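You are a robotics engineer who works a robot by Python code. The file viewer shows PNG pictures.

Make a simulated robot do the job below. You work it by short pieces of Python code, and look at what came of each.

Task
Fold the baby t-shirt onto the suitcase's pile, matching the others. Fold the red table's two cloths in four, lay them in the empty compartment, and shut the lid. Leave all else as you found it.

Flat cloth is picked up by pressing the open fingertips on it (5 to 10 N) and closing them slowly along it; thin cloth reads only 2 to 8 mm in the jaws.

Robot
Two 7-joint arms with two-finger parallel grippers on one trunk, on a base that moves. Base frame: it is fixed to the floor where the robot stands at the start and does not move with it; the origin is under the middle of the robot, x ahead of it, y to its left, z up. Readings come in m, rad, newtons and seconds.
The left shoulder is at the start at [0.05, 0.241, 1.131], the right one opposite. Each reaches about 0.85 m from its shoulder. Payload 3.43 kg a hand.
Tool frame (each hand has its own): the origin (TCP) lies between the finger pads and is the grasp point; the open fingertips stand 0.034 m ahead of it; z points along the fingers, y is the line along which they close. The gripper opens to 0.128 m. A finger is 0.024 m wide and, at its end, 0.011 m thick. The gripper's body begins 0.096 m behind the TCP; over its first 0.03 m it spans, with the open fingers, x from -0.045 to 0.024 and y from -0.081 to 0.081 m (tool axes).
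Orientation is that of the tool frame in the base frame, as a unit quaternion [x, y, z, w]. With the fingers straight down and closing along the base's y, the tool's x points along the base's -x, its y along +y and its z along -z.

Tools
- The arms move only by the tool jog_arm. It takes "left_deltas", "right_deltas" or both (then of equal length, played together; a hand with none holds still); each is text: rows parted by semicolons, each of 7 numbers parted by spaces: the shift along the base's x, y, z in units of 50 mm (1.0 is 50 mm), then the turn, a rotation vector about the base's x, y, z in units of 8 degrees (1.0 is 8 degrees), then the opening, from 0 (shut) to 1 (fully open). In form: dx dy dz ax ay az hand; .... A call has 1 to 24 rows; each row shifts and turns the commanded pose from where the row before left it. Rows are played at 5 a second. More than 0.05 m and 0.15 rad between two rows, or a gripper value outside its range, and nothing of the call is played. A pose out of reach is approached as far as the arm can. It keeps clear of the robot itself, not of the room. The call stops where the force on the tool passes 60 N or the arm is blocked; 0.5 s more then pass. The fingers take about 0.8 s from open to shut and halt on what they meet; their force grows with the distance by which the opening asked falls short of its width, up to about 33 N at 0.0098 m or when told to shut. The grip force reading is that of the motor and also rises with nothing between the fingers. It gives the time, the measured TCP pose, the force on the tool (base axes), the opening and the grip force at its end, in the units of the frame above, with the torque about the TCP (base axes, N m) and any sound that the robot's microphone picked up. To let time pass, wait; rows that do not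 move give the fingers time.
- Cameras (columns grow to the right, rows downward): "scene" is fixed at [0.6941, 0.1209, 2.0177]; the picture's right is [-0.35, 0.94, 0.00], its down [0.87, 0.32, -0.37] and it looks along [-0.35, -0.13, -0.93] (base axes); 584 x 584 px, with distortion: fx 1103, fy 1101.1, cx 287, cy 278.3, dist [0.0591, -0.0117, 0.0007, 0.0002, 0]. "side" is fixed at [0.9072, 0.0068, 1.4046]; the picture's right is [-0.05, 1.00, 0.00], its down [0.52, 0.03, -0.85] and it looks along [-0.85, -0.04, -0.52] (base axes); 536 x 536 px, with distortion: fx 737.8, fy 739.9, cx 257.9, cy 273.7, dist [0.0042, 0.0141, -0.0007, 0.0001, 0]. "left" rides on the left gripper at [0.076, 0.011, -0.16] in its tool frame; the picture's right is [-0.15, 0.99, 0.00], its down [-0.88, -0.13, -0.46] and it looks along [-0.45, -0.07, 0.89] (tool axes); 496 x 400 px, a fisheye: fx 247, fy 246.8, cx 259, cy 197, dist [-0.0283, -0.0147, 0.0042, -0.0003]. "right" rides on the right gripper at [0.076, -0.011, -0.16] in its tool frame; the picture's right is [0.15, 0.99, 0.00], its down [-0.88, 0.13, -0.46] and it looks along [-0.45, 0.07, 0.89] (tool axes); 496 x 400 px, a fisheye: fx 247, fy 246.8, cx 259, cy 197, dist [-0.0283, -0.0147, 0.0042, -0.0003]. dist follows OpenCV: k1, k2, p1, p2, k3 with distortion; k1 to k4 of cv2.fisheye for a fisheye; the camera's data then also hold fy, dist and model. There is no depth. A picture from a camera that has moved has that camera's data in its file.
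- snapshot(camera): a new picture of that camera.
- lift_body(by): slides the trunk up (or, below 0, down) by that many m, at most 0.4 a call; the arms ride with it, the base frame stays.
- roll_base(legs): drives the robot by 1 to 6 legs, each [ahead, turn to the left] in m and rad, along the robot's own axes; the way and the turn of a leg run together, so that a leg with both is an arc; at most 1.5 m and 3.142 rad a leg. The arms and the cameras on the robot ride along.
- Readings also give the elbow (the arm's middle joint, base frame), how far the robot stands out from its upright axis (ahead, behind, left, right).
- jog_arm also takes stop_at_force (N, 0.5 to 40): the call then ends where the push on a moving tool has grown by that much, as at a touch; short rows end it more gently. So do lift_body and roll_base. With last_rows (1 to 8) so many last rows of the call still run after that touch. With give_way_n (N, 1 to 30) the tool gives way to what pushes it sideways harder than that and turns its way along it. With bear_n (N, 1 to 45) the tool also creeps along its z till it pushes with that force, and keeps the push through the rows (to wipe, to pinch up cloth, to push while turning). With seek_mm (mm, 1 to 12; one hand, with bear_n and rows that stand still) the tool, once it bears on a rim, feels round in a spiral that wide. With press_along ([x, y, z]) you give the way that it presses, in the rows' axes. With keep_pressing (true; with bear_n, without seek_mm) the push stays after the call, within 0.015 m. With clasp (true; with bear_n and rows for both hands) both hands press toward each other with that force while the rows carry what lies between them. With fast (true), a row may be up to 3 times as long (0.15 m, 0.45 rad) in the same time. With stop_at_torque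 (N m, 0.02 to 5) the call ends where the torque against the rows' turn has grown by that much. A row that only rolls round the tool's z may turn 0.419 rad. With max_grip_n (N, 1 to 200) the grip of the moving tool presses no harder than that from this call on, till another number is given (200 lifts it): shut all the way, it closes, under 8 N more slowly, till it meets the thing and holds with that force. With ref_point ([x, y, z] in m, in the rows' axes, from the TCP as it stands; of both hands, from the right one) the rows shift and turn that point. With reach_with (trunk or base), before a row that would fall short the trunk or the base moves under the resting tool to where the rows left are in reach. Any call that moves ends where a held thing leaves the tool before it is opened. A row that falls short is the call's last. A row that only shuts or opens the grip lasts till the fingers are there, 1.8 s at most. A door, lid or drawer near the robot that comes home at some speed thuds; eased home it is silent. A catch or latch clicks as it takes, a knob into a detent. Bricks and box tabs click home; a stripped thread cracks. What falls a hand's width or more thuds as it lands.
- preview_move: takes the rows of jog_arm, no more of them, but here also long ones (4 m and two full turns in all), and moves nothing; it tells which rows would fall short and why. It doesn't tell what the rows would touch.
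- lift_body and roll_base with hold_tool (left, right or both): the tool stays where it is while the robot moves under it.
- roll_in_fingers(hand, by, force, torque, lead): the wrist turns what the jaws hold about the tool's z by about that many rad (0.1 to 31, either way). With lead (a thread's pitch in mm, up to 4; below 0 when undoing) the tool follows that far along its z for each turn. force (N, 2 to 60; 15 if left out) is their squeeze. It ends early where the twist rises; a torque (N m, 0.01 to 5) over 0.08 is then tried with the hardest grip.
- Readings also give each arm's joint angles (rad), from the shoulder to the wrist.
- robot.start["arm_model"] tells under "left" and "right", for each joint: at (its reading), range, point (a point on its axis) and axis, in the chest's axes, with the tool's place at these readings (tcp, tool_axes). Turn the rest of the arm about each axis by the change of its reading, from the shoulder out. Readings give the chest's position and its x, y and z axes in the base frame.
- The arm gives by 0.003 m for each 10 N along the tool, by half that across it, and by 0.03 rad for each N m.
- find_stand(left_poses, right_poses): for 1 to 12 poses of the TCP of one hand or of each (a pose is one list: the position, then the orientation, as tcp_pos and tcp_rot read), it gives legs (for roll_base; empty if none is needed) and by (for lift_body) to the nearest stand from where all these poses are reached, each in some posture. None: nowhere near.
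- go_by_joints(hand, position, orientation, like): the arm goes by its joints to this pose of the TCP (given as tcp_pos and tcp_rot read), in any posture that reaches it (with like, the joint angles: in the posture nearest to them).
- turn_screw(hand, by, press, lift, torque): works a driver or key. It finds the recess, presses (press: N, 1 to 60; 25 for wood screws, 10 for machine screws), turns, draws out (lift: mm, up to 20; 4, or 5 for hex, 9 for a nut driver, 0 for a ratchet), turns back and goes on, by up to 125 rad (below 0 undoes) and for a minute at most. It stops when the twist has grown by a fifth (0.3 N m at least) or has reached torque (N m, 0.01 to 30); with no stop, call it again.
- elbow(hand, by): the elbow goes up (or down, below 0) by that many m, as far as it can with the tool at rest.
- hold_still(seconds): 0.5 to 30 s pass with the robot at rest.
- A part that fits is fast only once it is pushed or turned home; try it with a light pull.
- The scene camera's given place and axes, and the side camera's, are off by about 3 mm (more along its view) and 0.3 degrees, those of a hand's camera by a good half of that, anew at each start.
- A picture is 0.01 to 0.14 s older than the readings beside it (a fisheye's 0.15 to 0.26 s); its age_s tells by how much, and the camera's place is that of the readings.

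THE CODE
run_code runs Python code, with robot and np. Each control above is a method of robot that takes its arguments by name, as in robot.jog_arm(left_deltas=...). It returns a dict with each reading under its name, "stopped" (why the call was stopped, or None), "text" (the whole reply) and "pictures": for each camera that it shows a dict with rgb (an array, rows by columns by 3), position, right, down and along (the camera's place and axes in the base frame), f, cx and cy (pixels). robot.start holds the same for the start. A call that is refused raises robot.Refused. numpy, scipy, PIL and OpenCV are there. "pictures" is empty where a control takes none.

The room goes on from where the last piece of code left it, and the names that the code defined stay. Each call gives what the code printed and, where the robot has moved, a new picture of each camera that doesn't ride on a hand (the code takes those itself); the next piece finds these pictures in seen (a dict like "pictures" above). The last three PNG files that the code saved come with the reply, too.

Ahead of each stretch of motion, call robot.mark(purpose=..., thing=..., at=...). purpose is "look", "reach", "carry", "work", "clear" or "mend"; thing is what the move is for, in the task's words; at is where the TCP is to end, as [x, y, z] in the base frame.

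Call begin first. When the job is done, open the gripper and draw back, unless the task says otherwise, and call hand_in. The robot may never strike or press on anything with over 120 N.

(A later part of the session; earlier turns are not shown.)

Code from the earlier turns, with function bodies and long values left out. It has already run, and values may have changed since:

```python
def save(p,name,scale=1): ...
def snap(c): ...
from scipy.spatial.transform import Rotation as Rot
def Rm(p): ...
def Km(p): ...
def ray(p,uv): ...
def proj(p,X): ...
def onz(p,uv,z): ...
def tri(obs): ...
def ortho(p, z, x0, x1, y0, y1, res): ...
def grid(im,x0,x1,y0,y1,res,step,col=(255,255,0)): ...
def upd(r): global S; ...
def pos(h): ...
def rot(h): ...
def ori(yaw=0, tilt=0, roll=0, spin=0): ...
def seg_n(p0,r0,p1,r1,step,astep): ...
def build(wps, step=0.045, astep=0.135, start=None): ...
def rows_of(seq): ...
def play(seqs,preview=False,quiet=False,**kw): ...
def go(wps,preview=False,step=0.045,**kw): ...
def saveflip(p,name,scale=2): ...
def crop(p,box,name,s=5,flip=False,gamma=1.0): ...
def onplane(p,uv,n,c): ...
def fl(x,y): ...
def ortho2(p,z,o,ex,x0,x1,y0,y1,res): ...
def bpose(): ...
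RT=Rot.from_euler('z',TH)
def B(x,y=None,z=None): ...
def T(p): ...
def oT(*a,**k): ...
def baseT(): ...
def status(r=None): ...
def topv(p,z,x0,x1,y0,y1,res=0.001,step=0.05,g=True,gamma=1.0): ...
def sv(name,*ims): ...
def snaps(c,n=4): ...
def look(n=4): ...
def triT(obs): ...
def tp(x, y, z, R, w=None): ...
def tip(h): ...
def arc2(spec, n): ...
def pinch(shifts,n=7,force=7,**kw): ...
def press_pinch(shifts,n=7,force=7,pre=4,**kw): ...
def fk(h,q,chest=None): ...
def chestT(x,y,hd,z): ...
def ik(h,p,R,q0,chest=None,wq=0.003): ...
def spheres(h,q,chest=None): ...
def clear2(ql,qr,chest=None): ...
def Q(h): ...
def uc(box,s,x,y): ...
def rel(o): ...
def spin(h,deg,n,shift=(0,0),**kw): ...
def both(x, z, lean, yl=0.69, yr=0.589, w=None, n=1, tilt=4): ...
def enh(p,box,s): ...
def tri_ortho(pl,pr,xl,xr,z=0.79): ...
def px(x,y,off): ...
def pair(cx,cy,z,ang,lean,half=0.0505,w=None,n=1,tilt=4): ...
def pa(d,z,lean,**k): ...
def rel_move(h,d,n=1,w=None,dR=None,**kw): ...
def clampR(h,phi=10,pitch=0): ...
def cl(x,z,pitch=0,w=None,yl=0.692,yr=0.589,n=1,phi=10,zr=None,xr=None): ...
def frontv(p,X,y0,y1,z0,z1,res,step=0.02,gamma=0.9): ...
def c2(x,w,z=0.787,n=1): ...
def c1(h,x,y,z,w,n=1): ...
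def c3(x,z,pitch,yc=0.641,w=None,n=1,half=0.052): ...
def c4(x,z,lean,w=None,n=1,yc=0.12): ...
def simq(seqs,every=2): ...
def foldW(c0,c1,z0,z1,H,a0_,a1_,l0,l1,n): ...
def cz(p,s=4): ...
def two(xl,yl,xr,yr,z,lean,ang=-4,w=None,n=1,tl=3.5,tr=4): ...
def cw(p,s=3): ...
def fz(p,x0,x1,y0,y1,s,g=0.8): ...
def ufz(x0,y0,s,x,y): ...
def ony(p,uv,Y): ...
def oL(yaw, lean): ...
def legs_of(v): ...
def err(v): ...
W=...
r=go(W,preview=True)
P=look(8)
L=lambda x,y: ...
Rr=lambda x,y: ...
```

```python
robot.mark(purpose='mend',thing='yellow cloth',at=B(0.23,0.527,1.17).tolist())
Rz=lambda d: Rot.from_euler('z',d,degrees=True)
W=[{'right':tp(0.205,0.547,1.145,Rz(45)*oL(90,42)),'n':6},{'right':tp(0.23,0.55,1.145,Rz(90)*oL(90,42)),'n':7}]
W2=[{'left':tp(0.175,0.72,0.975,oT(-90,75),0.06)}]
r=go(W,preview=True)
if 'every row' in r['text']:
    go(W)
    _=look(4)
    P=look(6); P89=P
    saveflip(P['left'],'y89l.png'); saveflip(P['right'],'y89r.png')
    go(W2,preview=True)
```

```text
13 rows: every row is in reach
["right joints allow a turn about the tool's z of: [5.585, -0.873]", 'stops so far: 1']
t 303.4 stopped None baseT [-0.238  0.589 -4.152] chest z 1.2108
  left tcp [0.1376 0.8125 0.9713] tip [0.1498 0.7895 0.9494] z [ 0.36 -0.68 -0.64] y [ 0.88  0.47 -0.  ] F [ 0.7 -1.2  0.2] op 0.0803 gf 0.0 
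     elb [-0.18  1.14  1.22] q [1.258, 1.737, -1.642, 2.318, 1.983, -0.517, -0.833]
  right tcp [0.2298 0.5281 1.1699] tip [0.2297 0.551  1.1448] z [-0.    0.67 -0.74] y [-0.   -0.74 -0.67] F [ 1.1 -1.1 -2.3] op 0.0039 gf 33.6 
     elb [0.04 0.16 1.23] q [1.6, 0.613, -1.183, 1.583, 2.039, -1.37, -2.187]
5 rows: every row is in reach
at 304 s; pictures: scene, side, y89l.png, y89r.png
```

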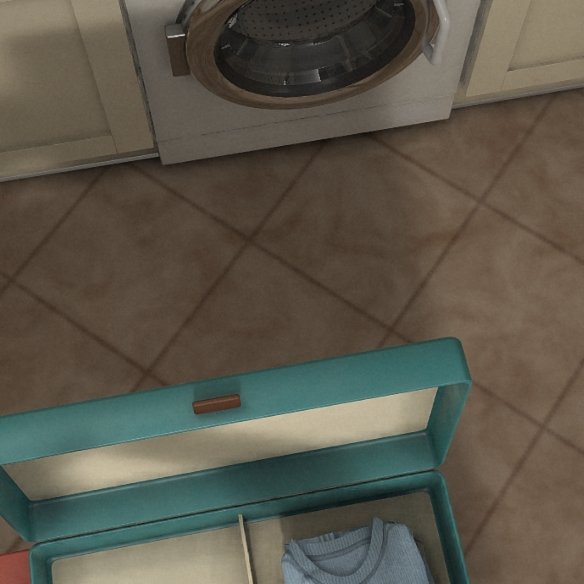

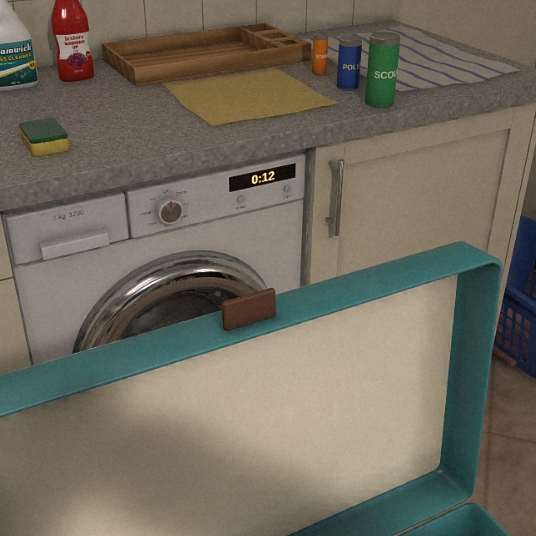

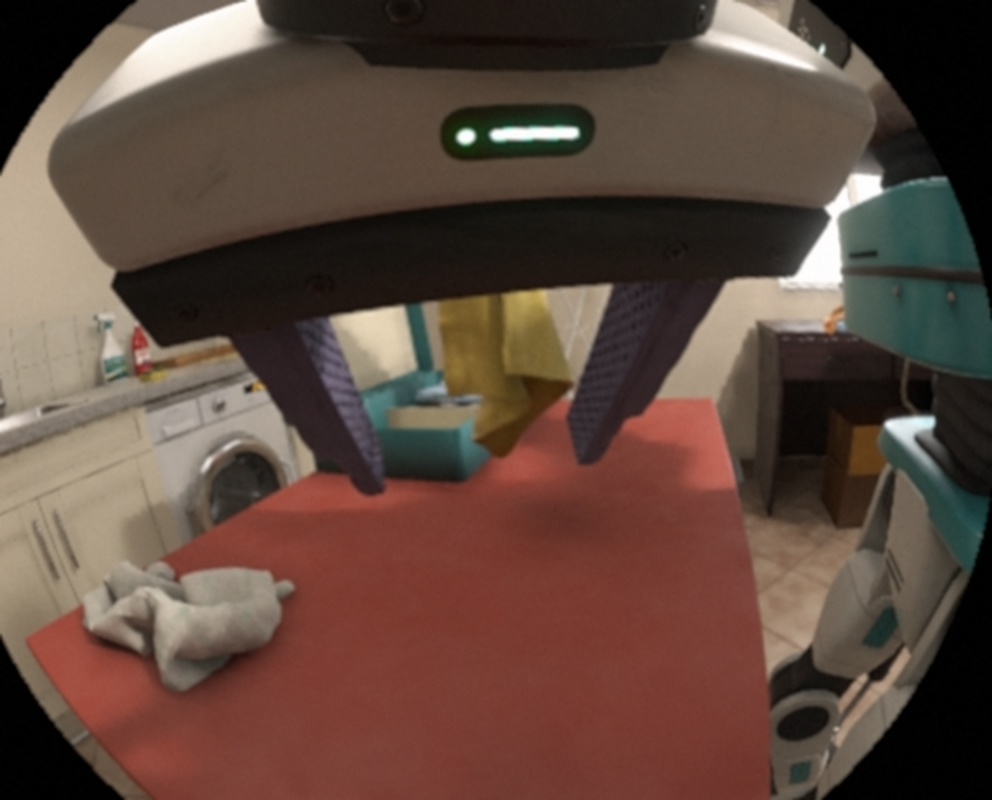

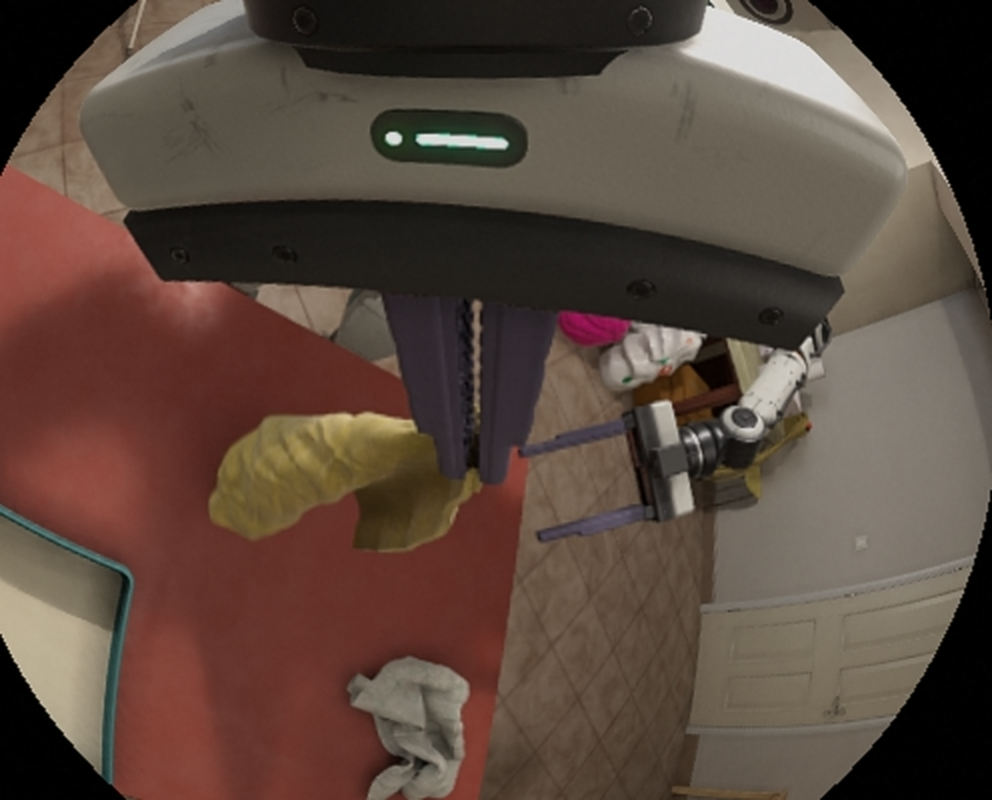

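```python
P89=look(8)
robot.mark(purpose='mend',thing='yellow cloth',at=B(0.19,0.75,0.98).tolist())
go([{'left':tp(0.19,0.72,0.965,oT(-90,75),0.07)}])
P90=look(8)
sv('y90.png',fz(P89['left'],205,305,135,245,7,0.7),fz(P90['left'],170,310,135,289,5,0.7))
saveflip(P90['right'],'y90r.png')
print(T(P90['left']['position']))
```

```text
["left joints allow a turn about the tool's z of: [1.222, -4.887]", 'stops so far: 1']
t 308.5 stopped None baseT [-0.238  0.589 -4.152] chest z 1.2128
  left tcp [0.1898 0.7537 0.9737] tip [0.1897 0.7208 0.965 ] z [-0.   -0.97 -0.26] y [ 1. -0.  0.] F [ 2.6 -4.5  1.5] op 0.0694 gf 0.0 
     elb [-0.05  1.11  1.15] q [1.0, 1.265, -1.45, 1.703, 2.854, -0.972, -1.88]
  right tcp [0.2301 0.5279 1.1699] tip [0.2299 0.5508 1.1447] z [-0.    0.67 -0.74] y [ 0.   -0.74 -0.67] F [ 2.9 -2.4 -3.1] op 0.0039 gf 33.3 
     elb [0.04 0.16 1.23] q [1.595, 0.613, -1.185, 1.581, 2.039, -1.372, -2.194]
[0.2016 0.9286 0.9415]
at 309 s; pictures: scene, side, y90.png, y90r.png
```

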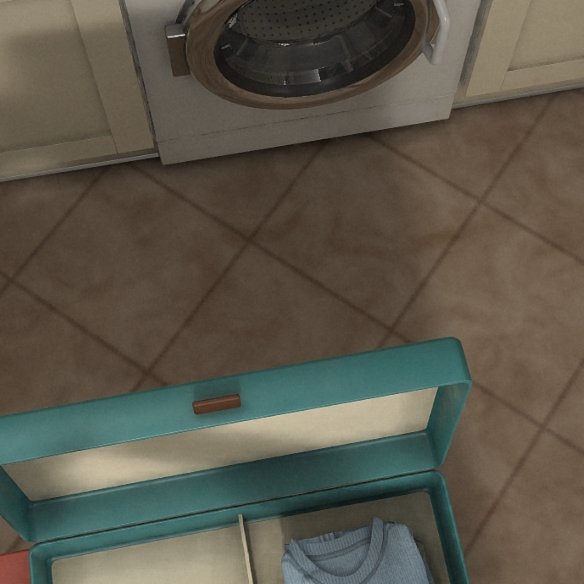

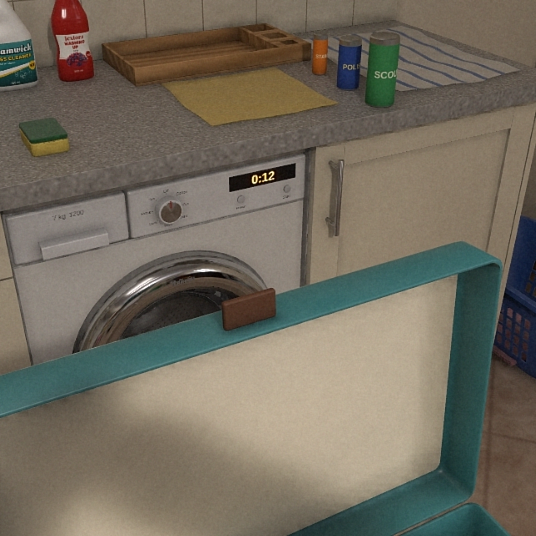

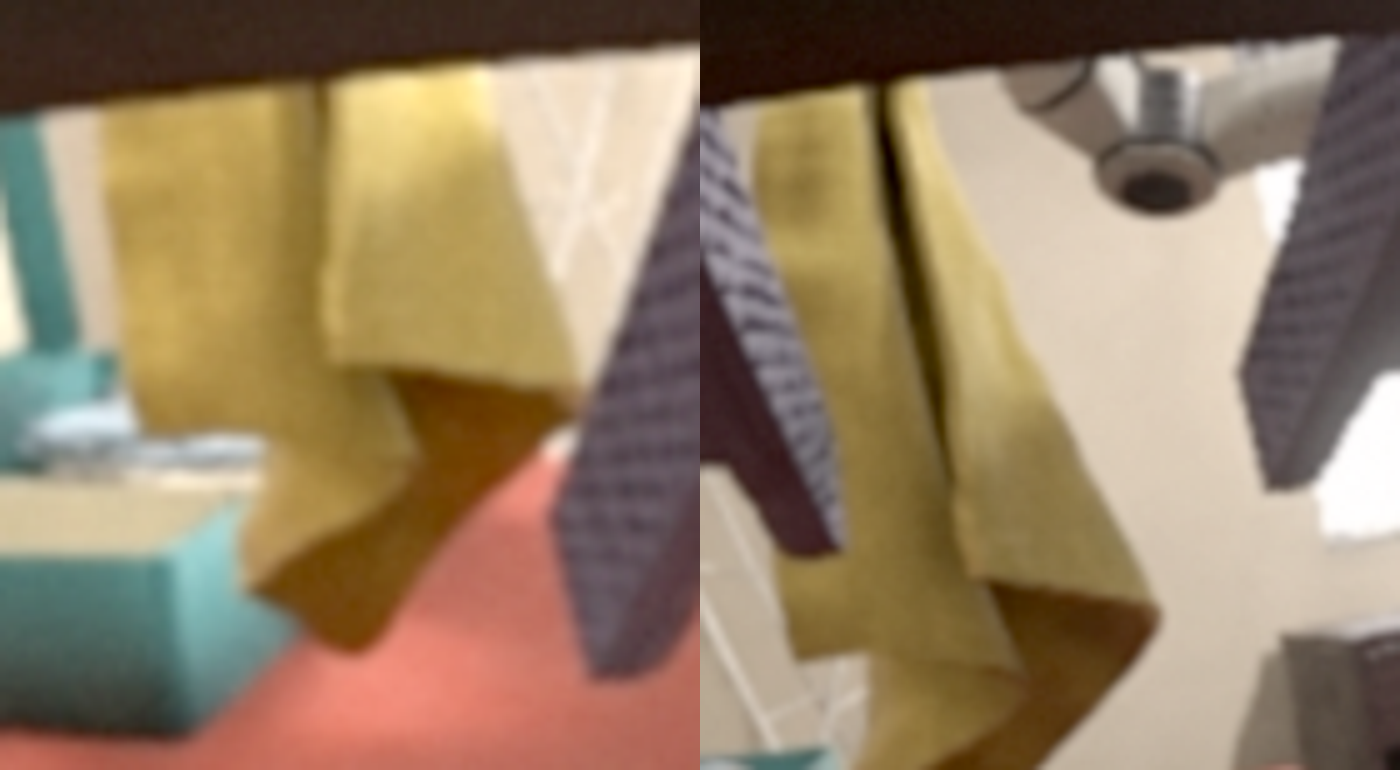

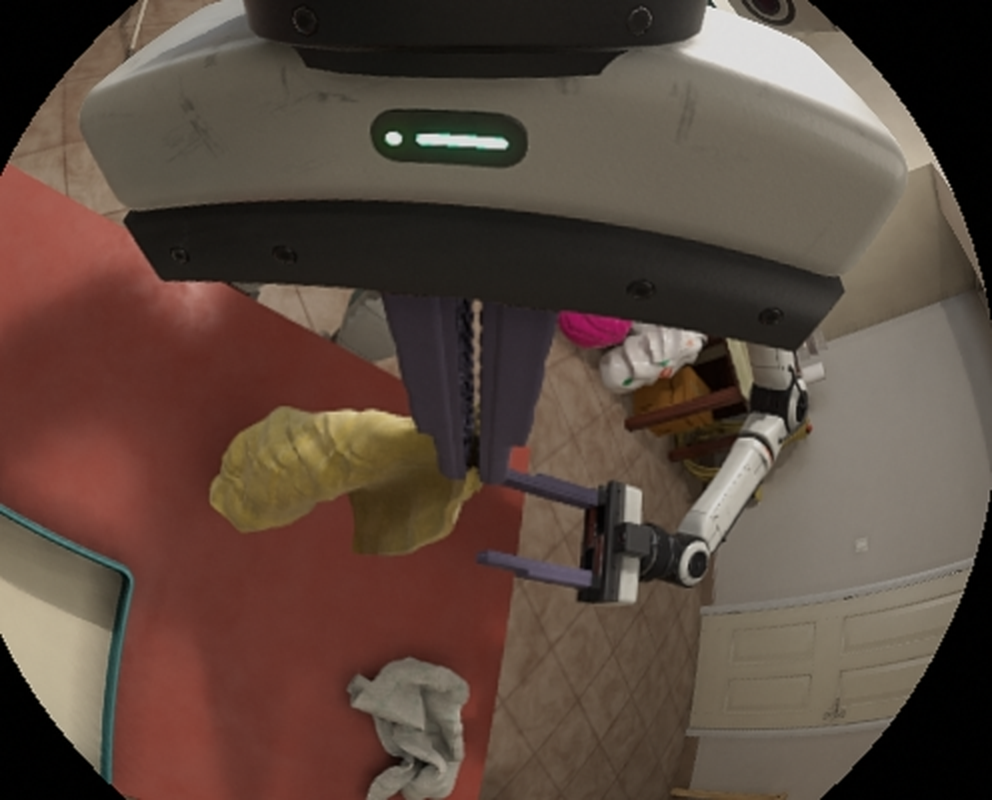

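```python
A=lambda x,y: ufz(205,135,7,x,y); Bq=lambda x,y: ufz(170,135,5,x-700,y)
for n,a,b in [('C4',(335,360),(973,577)),('kink',(325,272),(955,492)),('C2',(140,432),(797,657)),('C4 fold',(578,410),(1160,615)),('C2 fold',(422,465),(1025,680)),('C2 edge mid',(265,437),(868,655))]:
    print(n,triT([(P89['left'],A(*a)),(P90['left'],Bq(*b))]))
# edges above the corners: intersect rays of view 2 with the plane of the edge in view 1
def edge_pt(p1,u1,u2,p2,u):
    n=np.cross(ray(p1,[u1])[0],ray(p1,[u2])[0]); d=ray(p2,[u])[0]; o=p2['position']
    return T(o+d*np.dot(n,p1['position']-o)/np.dot(n,d)).round(3)
for b in [(950,450),(938,350),(912,200),(893,100)]: print('C4 edge',edge_pt(P89['left'],A(325,272),A(335,90),P90['left'],Bq(*b)))
for b in [(780,560),(765,260),(757,150)]: print('C2 edge',edge_pt(P89['left'],A(135,400),A(103,110),P90['left'],Bq(*b)))
for b in [(1040,590),(1100,600)]: print('C4 lower edge',edge_pt(P89['left'],A(335,360),A(570,388),P90['left'],Bq(*b)))
```

```text
C4 (array([0.2026, 0.5974, 0.9478]), [[0.4, 0.6], [-0.6, -0.7]])
kink (array([0.2033, 0.5986, 0.9699]), [[1.0, 1.3], [-1.3, -1.5]])
C2 (array([0.2516, 0.6041, 0.9328]), [[0.3, 0.4], [-0.4, -0.6]])
C4 fold (array([0.151 , 0.5726, 0.9293]), [[0.4, 0.6], [-0.5, -0.7]])
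C2 fold (array([0.192 , 0.5711, 0.9162]), [[0.5, 0.8], [-0.7, -0.9]])
C2 edge mid (array([0.2338, 0.5742, 0.9271]), [[1.6, 2.1], [-2.1, -2.5]])
C4 edge [0.205 0.582 0.986]
C4 edge [0.204 0.567 1.018]
C4 edge [0.207 0.53  1.079]
C4 edge [0.21  0.496 1.132]
C2 edge [0.254 0.599 0.96 ]
C2 edge [0.247 0.61  1.04 ]
C2 edge [0.247 0.611 1.072]
C4 lower edge [0.186 0.591 0.943]
C4 lower edge [0.169 0.579 0.938]
at 309 s; pictures: none, as the robot has not moved
```

```python
robot.mark(purpose='mend',thing='yellow cloth',at=B(0.197,0.609,0.966).tolist())
RA=oT(-122,75)
W=[{'left':tp(0.215,0.665,0.978,oT(-112,75),0.045),'n':3},{'left':tp(0.210,0.629,0.972,RA,0.04),'n':2}]
W2=[{'left':tp(0.180,0.581,0.957,RA,0.04),'n':4}]
r=go(W+W2,preview=True)
if 'every row' in r['text']:
    go(W); P91=look(8)
    sv('y91.png',fz(P91['left'],165,335,135,315,5,0.7))
    print(proj(P91['left'],np.array([B(0.2026,0.5974,0.9478)])))
```

```text
9 rows: every row is in reach
["left joints allow a turn about the tool's z of: [1.396, -4.887]", 'stops so far: 1']
t 310.3 stopped None baseT [-0.238  0.589 -4.152] chest z 1.2127
  left tcp [0.227  0.6563 0.9809] tip [0.2095 0.6285 0.972 ] z [-0.51 -0.82 -0.26] y [ 0.85 -0.53 -0.  ] F [ 1.4 -5.2  0.7] op 0.0396 gf 0.1 
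     elb [0.08 0.97 1.1 ] q [1.089, 0.606, -1.239, 1.056, 2.506, -1.604, -1.735]
  right tcp [0.2298 0.5281 1.1701] tip [0.2298 0.551  1.145 ] z [-0.    0.67 -0.74] y [ 0.   -0.74 -0.67] F [ 1.9 -1.  -2.8] op 0.0039 gf 33.2 
     elb [0.04 0.16 1.23] q [1.597, 0.613, -1.185, 1.581, 2.039, -1.372, -2.194]
[[268.2312 143.5913]]
at 311 s; pictures: scene, side, y91.png
```

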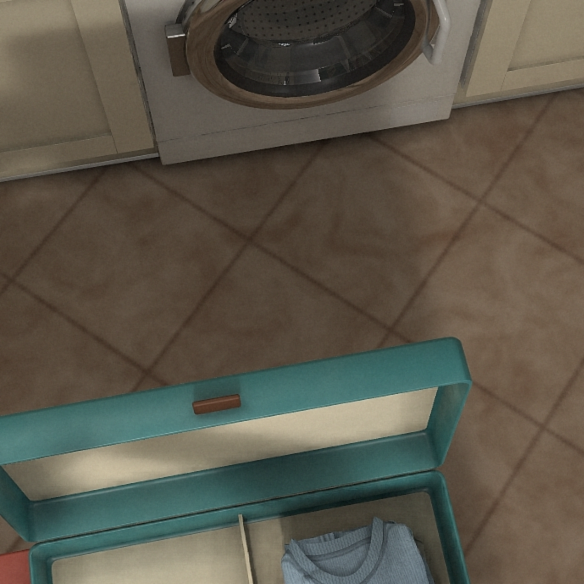

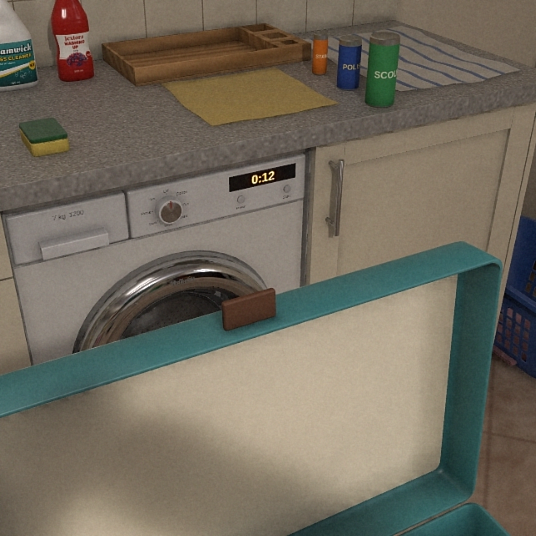

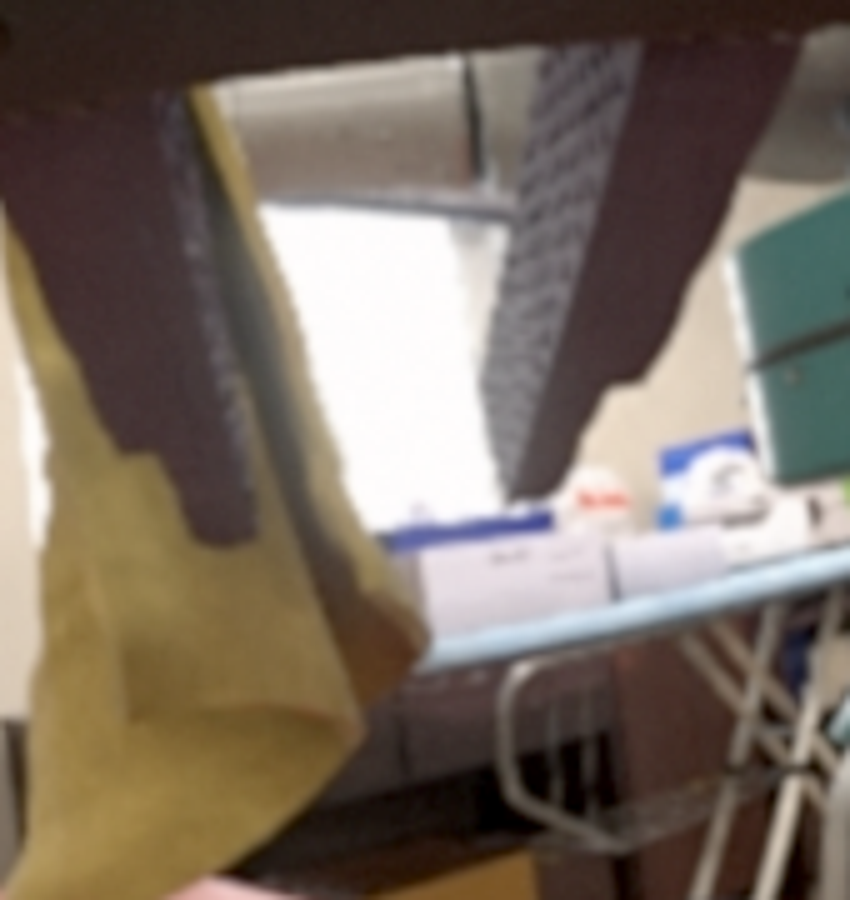

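```python
C=lambda x,y: ufz(165,135,5,x,y)
print('C4',triT([(P90['left'],Bq(973,577)),(P91['left'],C(362,595))]),triT([(P89['left'],A(335,360)),(P91['left'],C(362,595))]))
print('C2',triT([(P90['left'],Bq(797,657)),(P91['left'],C(127,720))]),triT([(P89['left'],A(140,432)),(P91['left'],C(127,720))]))
print('fold',triT([(P90['left'],Bq(1160,615)),(P91['left'],C(428,645))]))
print('C2fold',triT([(P90['left'],Bq(1025,680)),(P91['left'],C(362,735))]))
P92=look(8)
sv('y92.png',fz(P92['left'],195,275,170,300,7,0.6),fz(P92['right'],100,260,180,310,7,0.7)[:910,:900])
```

```text
C4 (array([0.2031, 0.6158, 0.9484]), [[-0.0, -0.1], [0.0, 0.1]]) (array([0.198 , 0.6082, 0.9485]), [[-0.0, -0.2], [0.1, 0.3]])
C2 (array([0.2507, 0.6142, 0.9334]), [[-0.0, -0.4], [0.0, 0.6]]) (array([0.2486, 0.6091, 0.9328]), [[-0.0, -0.2], [0.1, 0.4]])
fold (array([0.1501, 0.5627, 0.9319]), [[0.1, 1.2], [-0.2, -1.5]])
C2fold (array([0.1933, 0.5945, 0.9197]), [[0.0, 0.4], [-0.0, -0.5]])
at 311 s; pictures: y92.png
```

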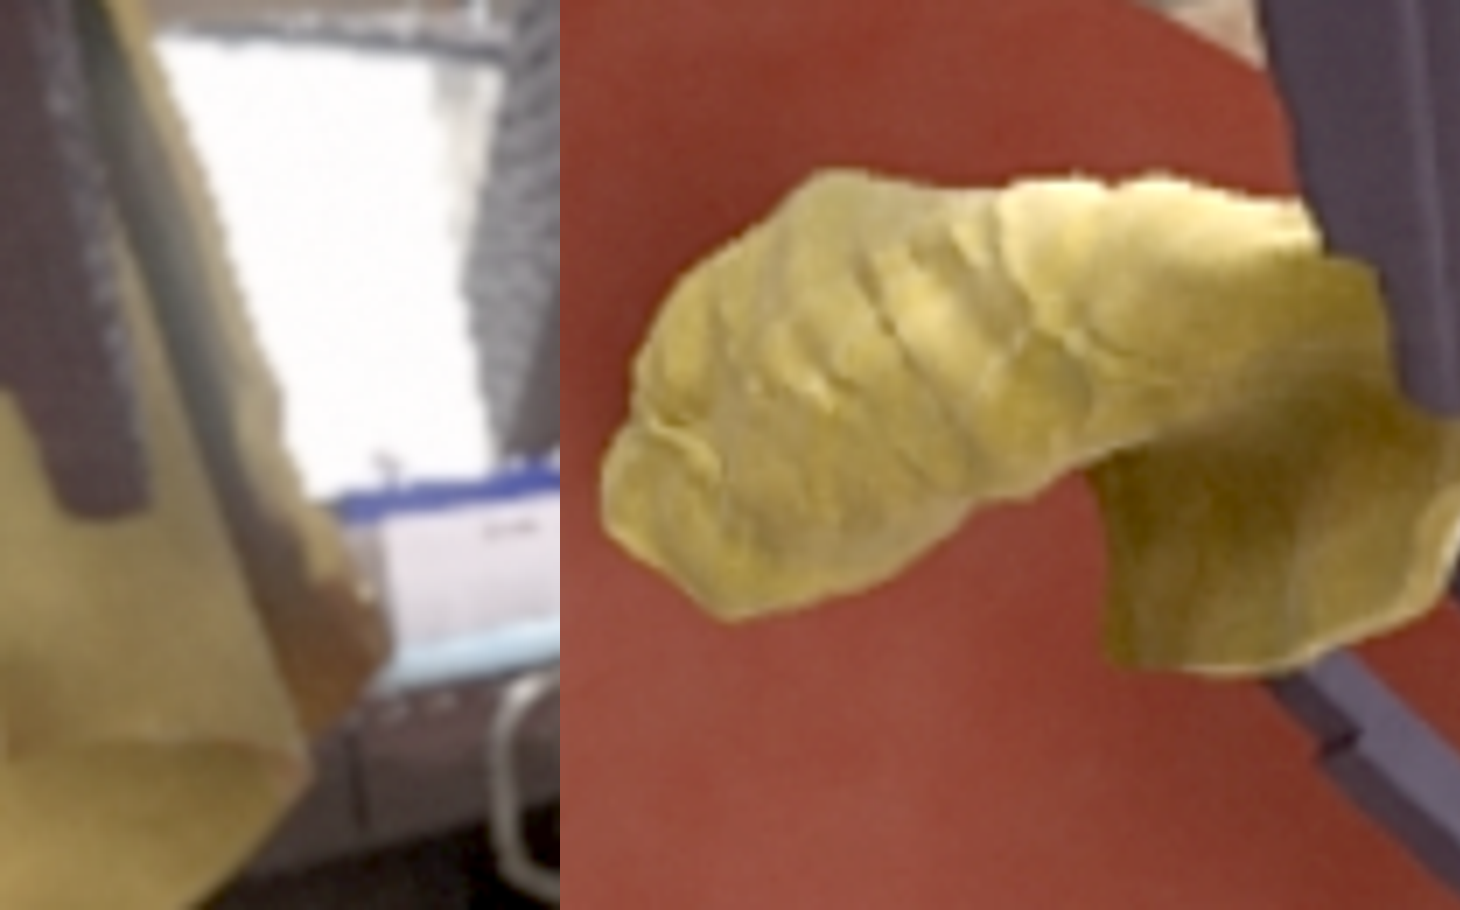

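```python
go([{'left':tp(0.180,0.596,0.958,RA,0.032),'n':4}],quiet=True)
a=snap('left')
go([{'left':tp(0.1835,0.5935,0.958,RA,0.0),'n':3},{'left':(None,None,0.0),'n':2}])
P93=look(4)
sv('y93.png',fz(a,175,315,150,300,5,0.6),fz(P93['left'],175,315,150,300,5,0.6))
```

```text
["left joints allow a turn about the tool's z of: [1.396, -4.887]", 'stops so far: 1']
["left joints allow a turn about the tool's z of: [1.396, -4.887]", 'stops so far: 1']
t 313.0 stopped None baseT [-0.238  0.589 -4.152] chest z 1.2127
  left tcp [0.2014 0.6208 0.9664] tip [0.1841 0.5929 0.9574] z [-0.51 -0.82 -0.26] y [ 0.85 -0.53  0.01] F [ 1.6 -5.5  0.6] op 0.0026 gf 33.0 
     elb [0.07 0.97 1.08] q [1.028, 0.606, -1.232, 1.197, 2.471, -1.471, -1.703]
  right tcp [0.2299 0.5279 1.17  ] tip [0.2298 0.5508 1.1449] z [-0.    0.67 -0.74] y [ 0.   -0.74 -0.67] F [ 1.2 -1.4 -1.7] op 0.0039 gf 33.0 
     elb [0.04 0.16 1.23] q [1.597, 0.613, -1.185, 1.581, 2.039, -1.372, -2.194]
at 313 s; pictures: scene, side, y93.png
```

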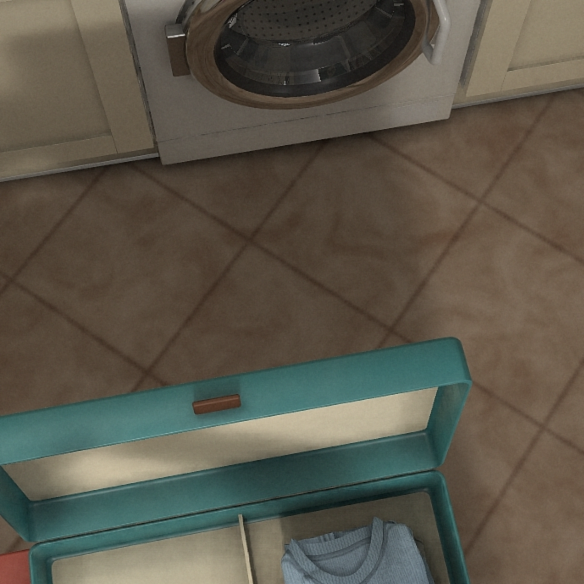

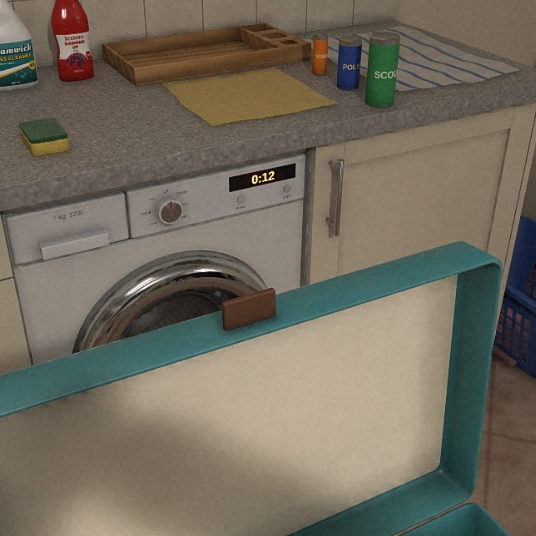

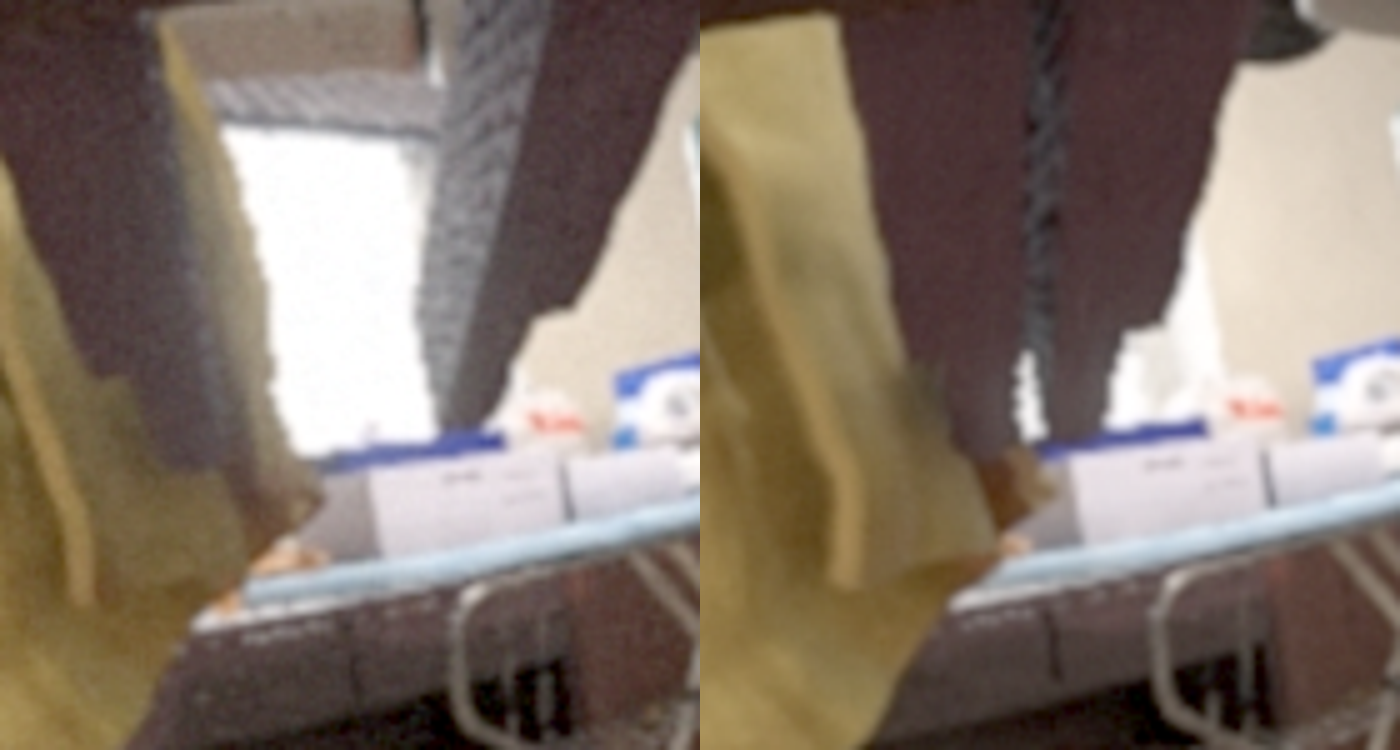

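```python
robot.mark(purpose='mend',thing='yellow cloth',at=B(0.17,0.71,1.07).tolist())
def oLt(yaw,tilt,lean): return RT*Rot.from_euler('y',-lean,degrees=True)*ori(yaw,tilt,0)
W=[{'left':tp(0.19,0.64,0.975,oLt(-112,58,6)),'right':tp(0.215,0.53,1.125,Rz(62)*oL(90,36)),'n':4},
   {'left':tp(0.19,0.685,1.005,oLt(-100,35,14)),'right':tp(0.20,0.505,1.085,Rz(30)*oL(90,30)),'n':4},
   {'left':tp(0.19,0.706,1.036,oLt(-90,12,22)),'right':tp(0.19,0.496,1.04,oL(90,24)),'n':4}]
print(simq(build(W),every=3)); r=go(W,preview=True)
if 'every row' in r['text']:
    go(W)
    P=look(4); P94=P
    saveflip(P['left'],'y94l.png'); saveflip(P['right'],'y94r.png')
```

```text
[(1, 0.169, np.float64(0.0)), (4, 0.167, np.float64(0.0)), (7, 0.165, np.float64(0.0)), (10, 0.171, np.float64(0.0)), (13, 0.146, np.float64(0.0)), (13, 0.146, np.float64(0.0))]
13 rows: every row is in reach
["left joints allow a turn about the tool's z of: [2.793, -3.142]", "right joints allow a turn about the tool's z of: [3.142, -2.967]", 'stops so far: 1']
t 316.5 stopped None baseT [-0.238  0.589 -4.152] chest z 1.2132
  left tcp [0.177  0.7136 1.067 ] tip [0.1895 0.7064 1.0362] z [ 0.37 -0.21 -0.91] y [ 0.93 -0.    0.37] F [ 0.7 -0.3 -0.3] op 0.0025 gf 32.6 
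     elb [0.04 1.06 1.24] q [1.681, 0.962, -1.417, 2.328, 1.435, -1.445, -0.155]
  right tcp [0.1757 0.4956 1.0713] tip [0.1893 0.4955 1.0402] z [ 0.4  -0.   -0.92] y [-0.92 -0.   -0.4 ] F [ 0.5 -2.4 -0.3] op 0.0039 gf 32.9 
     elb [0.06 0.2  1.28] q [1.817, 0.494, -1.553, 2.121, 1.412, -1.569, -0.017]
at 317 s; pictures: scene, side, y94l.png, y94r.png
```

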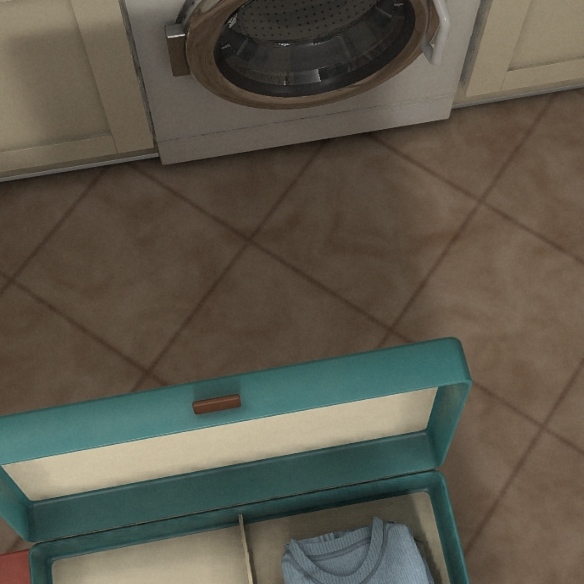

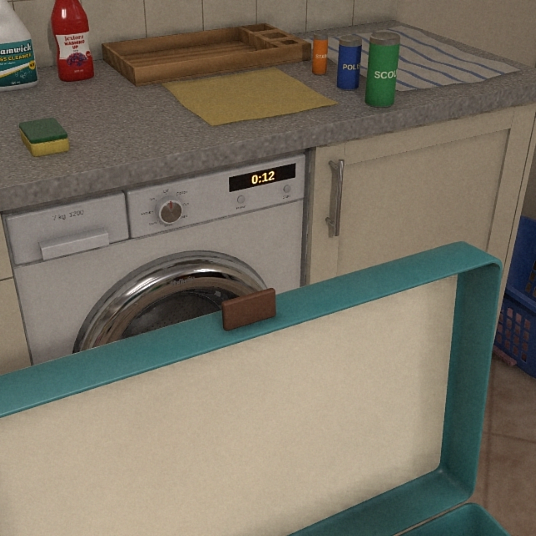

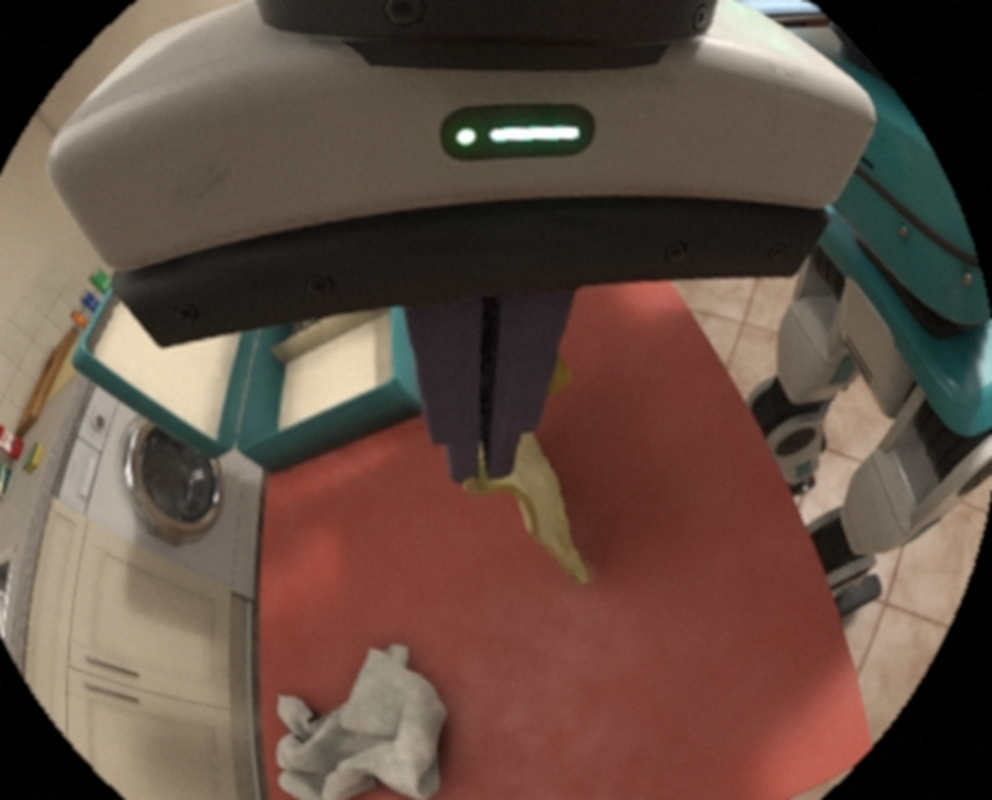

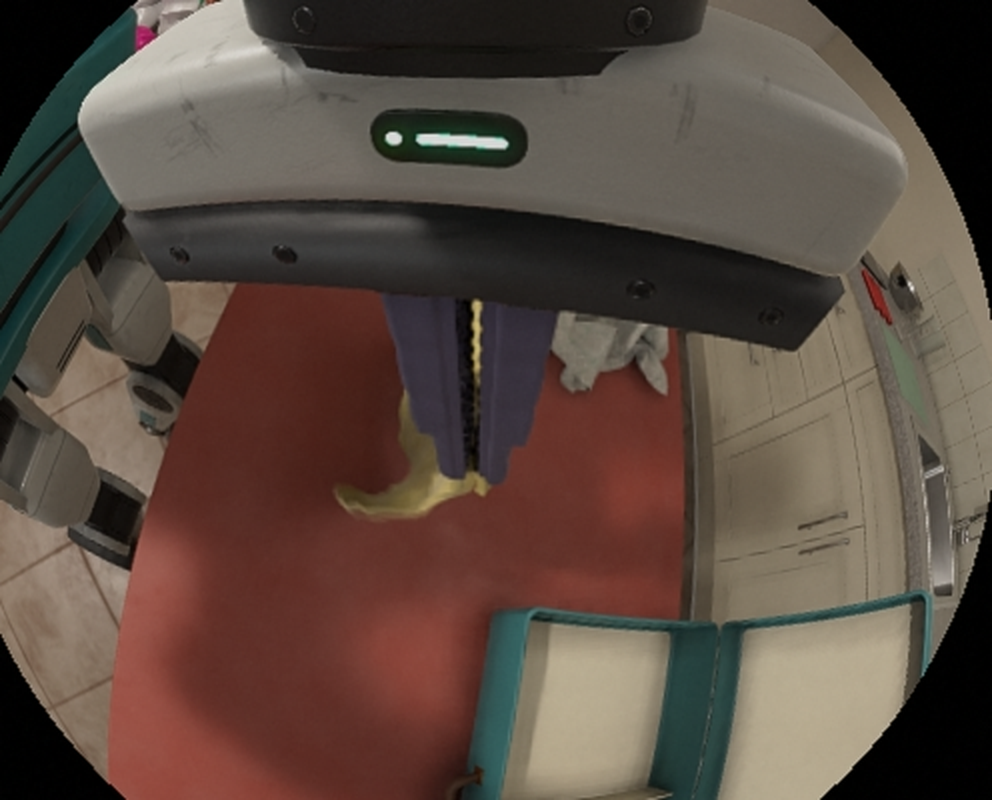

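```python
robot.mark(purpose='work',thing='yellow cloth',at=B(0.28,0.71,0.91).tolist())
def hold2(x,z,lean,yc=0.605,half=0.110,w=None,n=1,dzl=0.0,dxl=0.0,tl=10,tr=3,ang=0):
    return {'left':tp(x+dxl,yc+half,z+dzl,oLt(-90+ang,tl,lean),w),'right':tp(x,yc-half,z,oLt(90+ang,tr,lean),w),'n':n}
W=[hold2(0.12,1.035,20,n=2),hold2(0.085,1.015,16,n=2),hold2(0.10,0.985,14,n=2),hold2(0.15,0.95,10,n=2),hold2(0.215,0.912,6,n=2),hold2(0.26,0.888,4,n=2),hold2(0.288,0.878,4,n=2)]
print(simq(build(W),every=3)); r=go(W,preview=True)
if 'every row' in r['text']:
    go(W)
    P=look(6); P95=P
    sv('y95c.png',fz(P['left'],180,400,130,330,4,0.8),fz(P['right'],90,310,130,330,4,0.7))
    sv('y95t.png',topv(P['left'],0.785,0.04,0.34,0.44,0.78,0.0005,0.02,gamma=0.9),topv(P['right'],0.785,0.04,0.34,0.44,0.78,0.0005,0.02,gamma=0.8))
```

```text
[(1, 0.152, np.float64(0.0)), (4, 0.153, np.float64(0.013)), (7, 0.158, np.float64(0.0)), (10, 0.158, np.float64(0.0)), (13, 0.158, np.float64(0.0)), (14, 0.158, np.float64(0.0))]
14 rows: left hand would fall short: row 2, 3, 4 (row 2: joint 4 at its end (1 is at the shoulder); short by 0.005 m and 0.0 rad; another posture of the arm reaches the last pose; with reach_with the robot looks for a place from which the rows are in reach)
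at 317 s; pictures: scene, side
```

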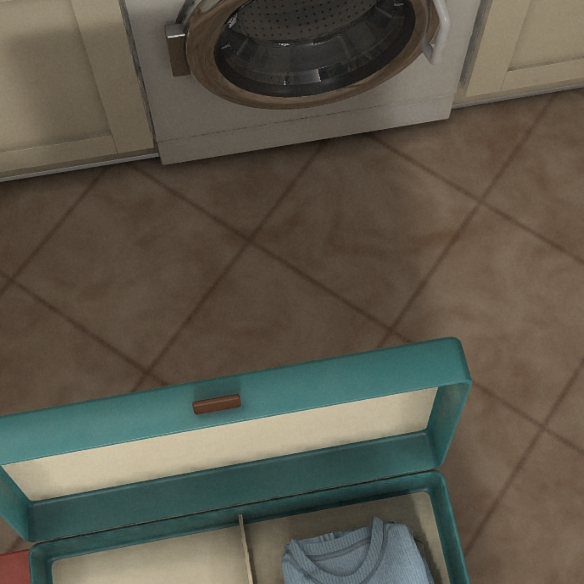

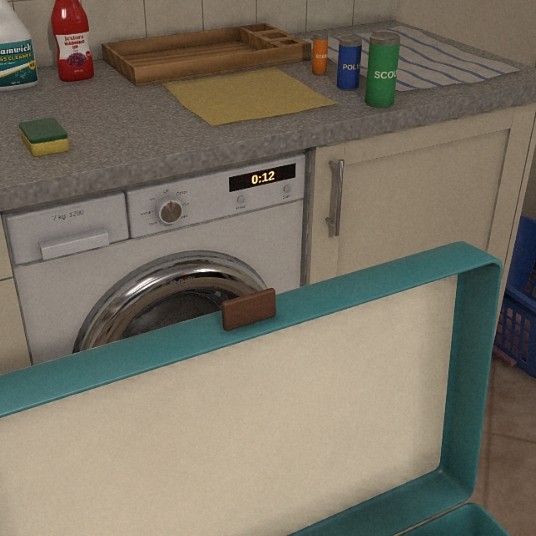

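```python
W=[hold2(0.135,1.03,15,n=2),hold2(0.105,1.012,10,n=2),hold2(0.115,0.985,9,n=2),hold2(0.16,0.95,7,n=2),hold2(0.22,0.912,5,n=2),hold2(0.262,0.888,4,n=2),hold2(0.29,0.878,4,n=2)]
r=go(W,preview=True)
if 'every row' in r['text']:
    go(W)
    P=look(6); P95=P
    sv('y95c.png',fz(P['left'],180,400,130,330,4,0.8),fz(P['right'],90,310,130,330,4,0.7))
    sv('y95t.png',topv(P['left'],0.785,0.04,0.34,0.44,0.78,0.0005,0.02,gamma=0.9),topv(P['right'],0.785,0.04,0.34,0.44,0.78,0.0005,0.02,gamma=0.8))
```

```text
14 rows: every row is in reach
["left joints allow a turn about the tool's z of: [2.269, -3.665]", "right joints allow a turn about the tool's z of: [3.665, -2.269]", 'stops so far: 1']
t 322.3 stopped None baseT [-0.238  0.589 -4.152] chest z 1.213
  left tcp [0.287  0.7199 0.9118] tip [0.2895 0.714  0.8784] z [ 0.07 -0.17 -0.98] y [1.   0.01 0.07] F [ 0.4 -2.2 -0.1] op 0.0025 gf 32.7 
     elb [0.09 1.   1.17] q [1.395, 0.716, -1.543, 1.609, 1.477, -1.304, -0.607]
  right tcp [0.2875 0.4943 0.9119] tip [0.29   0.4962 0.878 ] z [ 0.07  0.06 -1.  ] y [-1.    0.   -0.07] F [ 1.6  1.  -0.8] op 0.0039 gf 33.4 
     elb [0.09 0.25 1.19] q [1.487, 0.318, -1.658, 1.356, 1.489, -1.354, -0.595]
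at 322 s; pictures: scene, side, y95c.png, y95t.png
```

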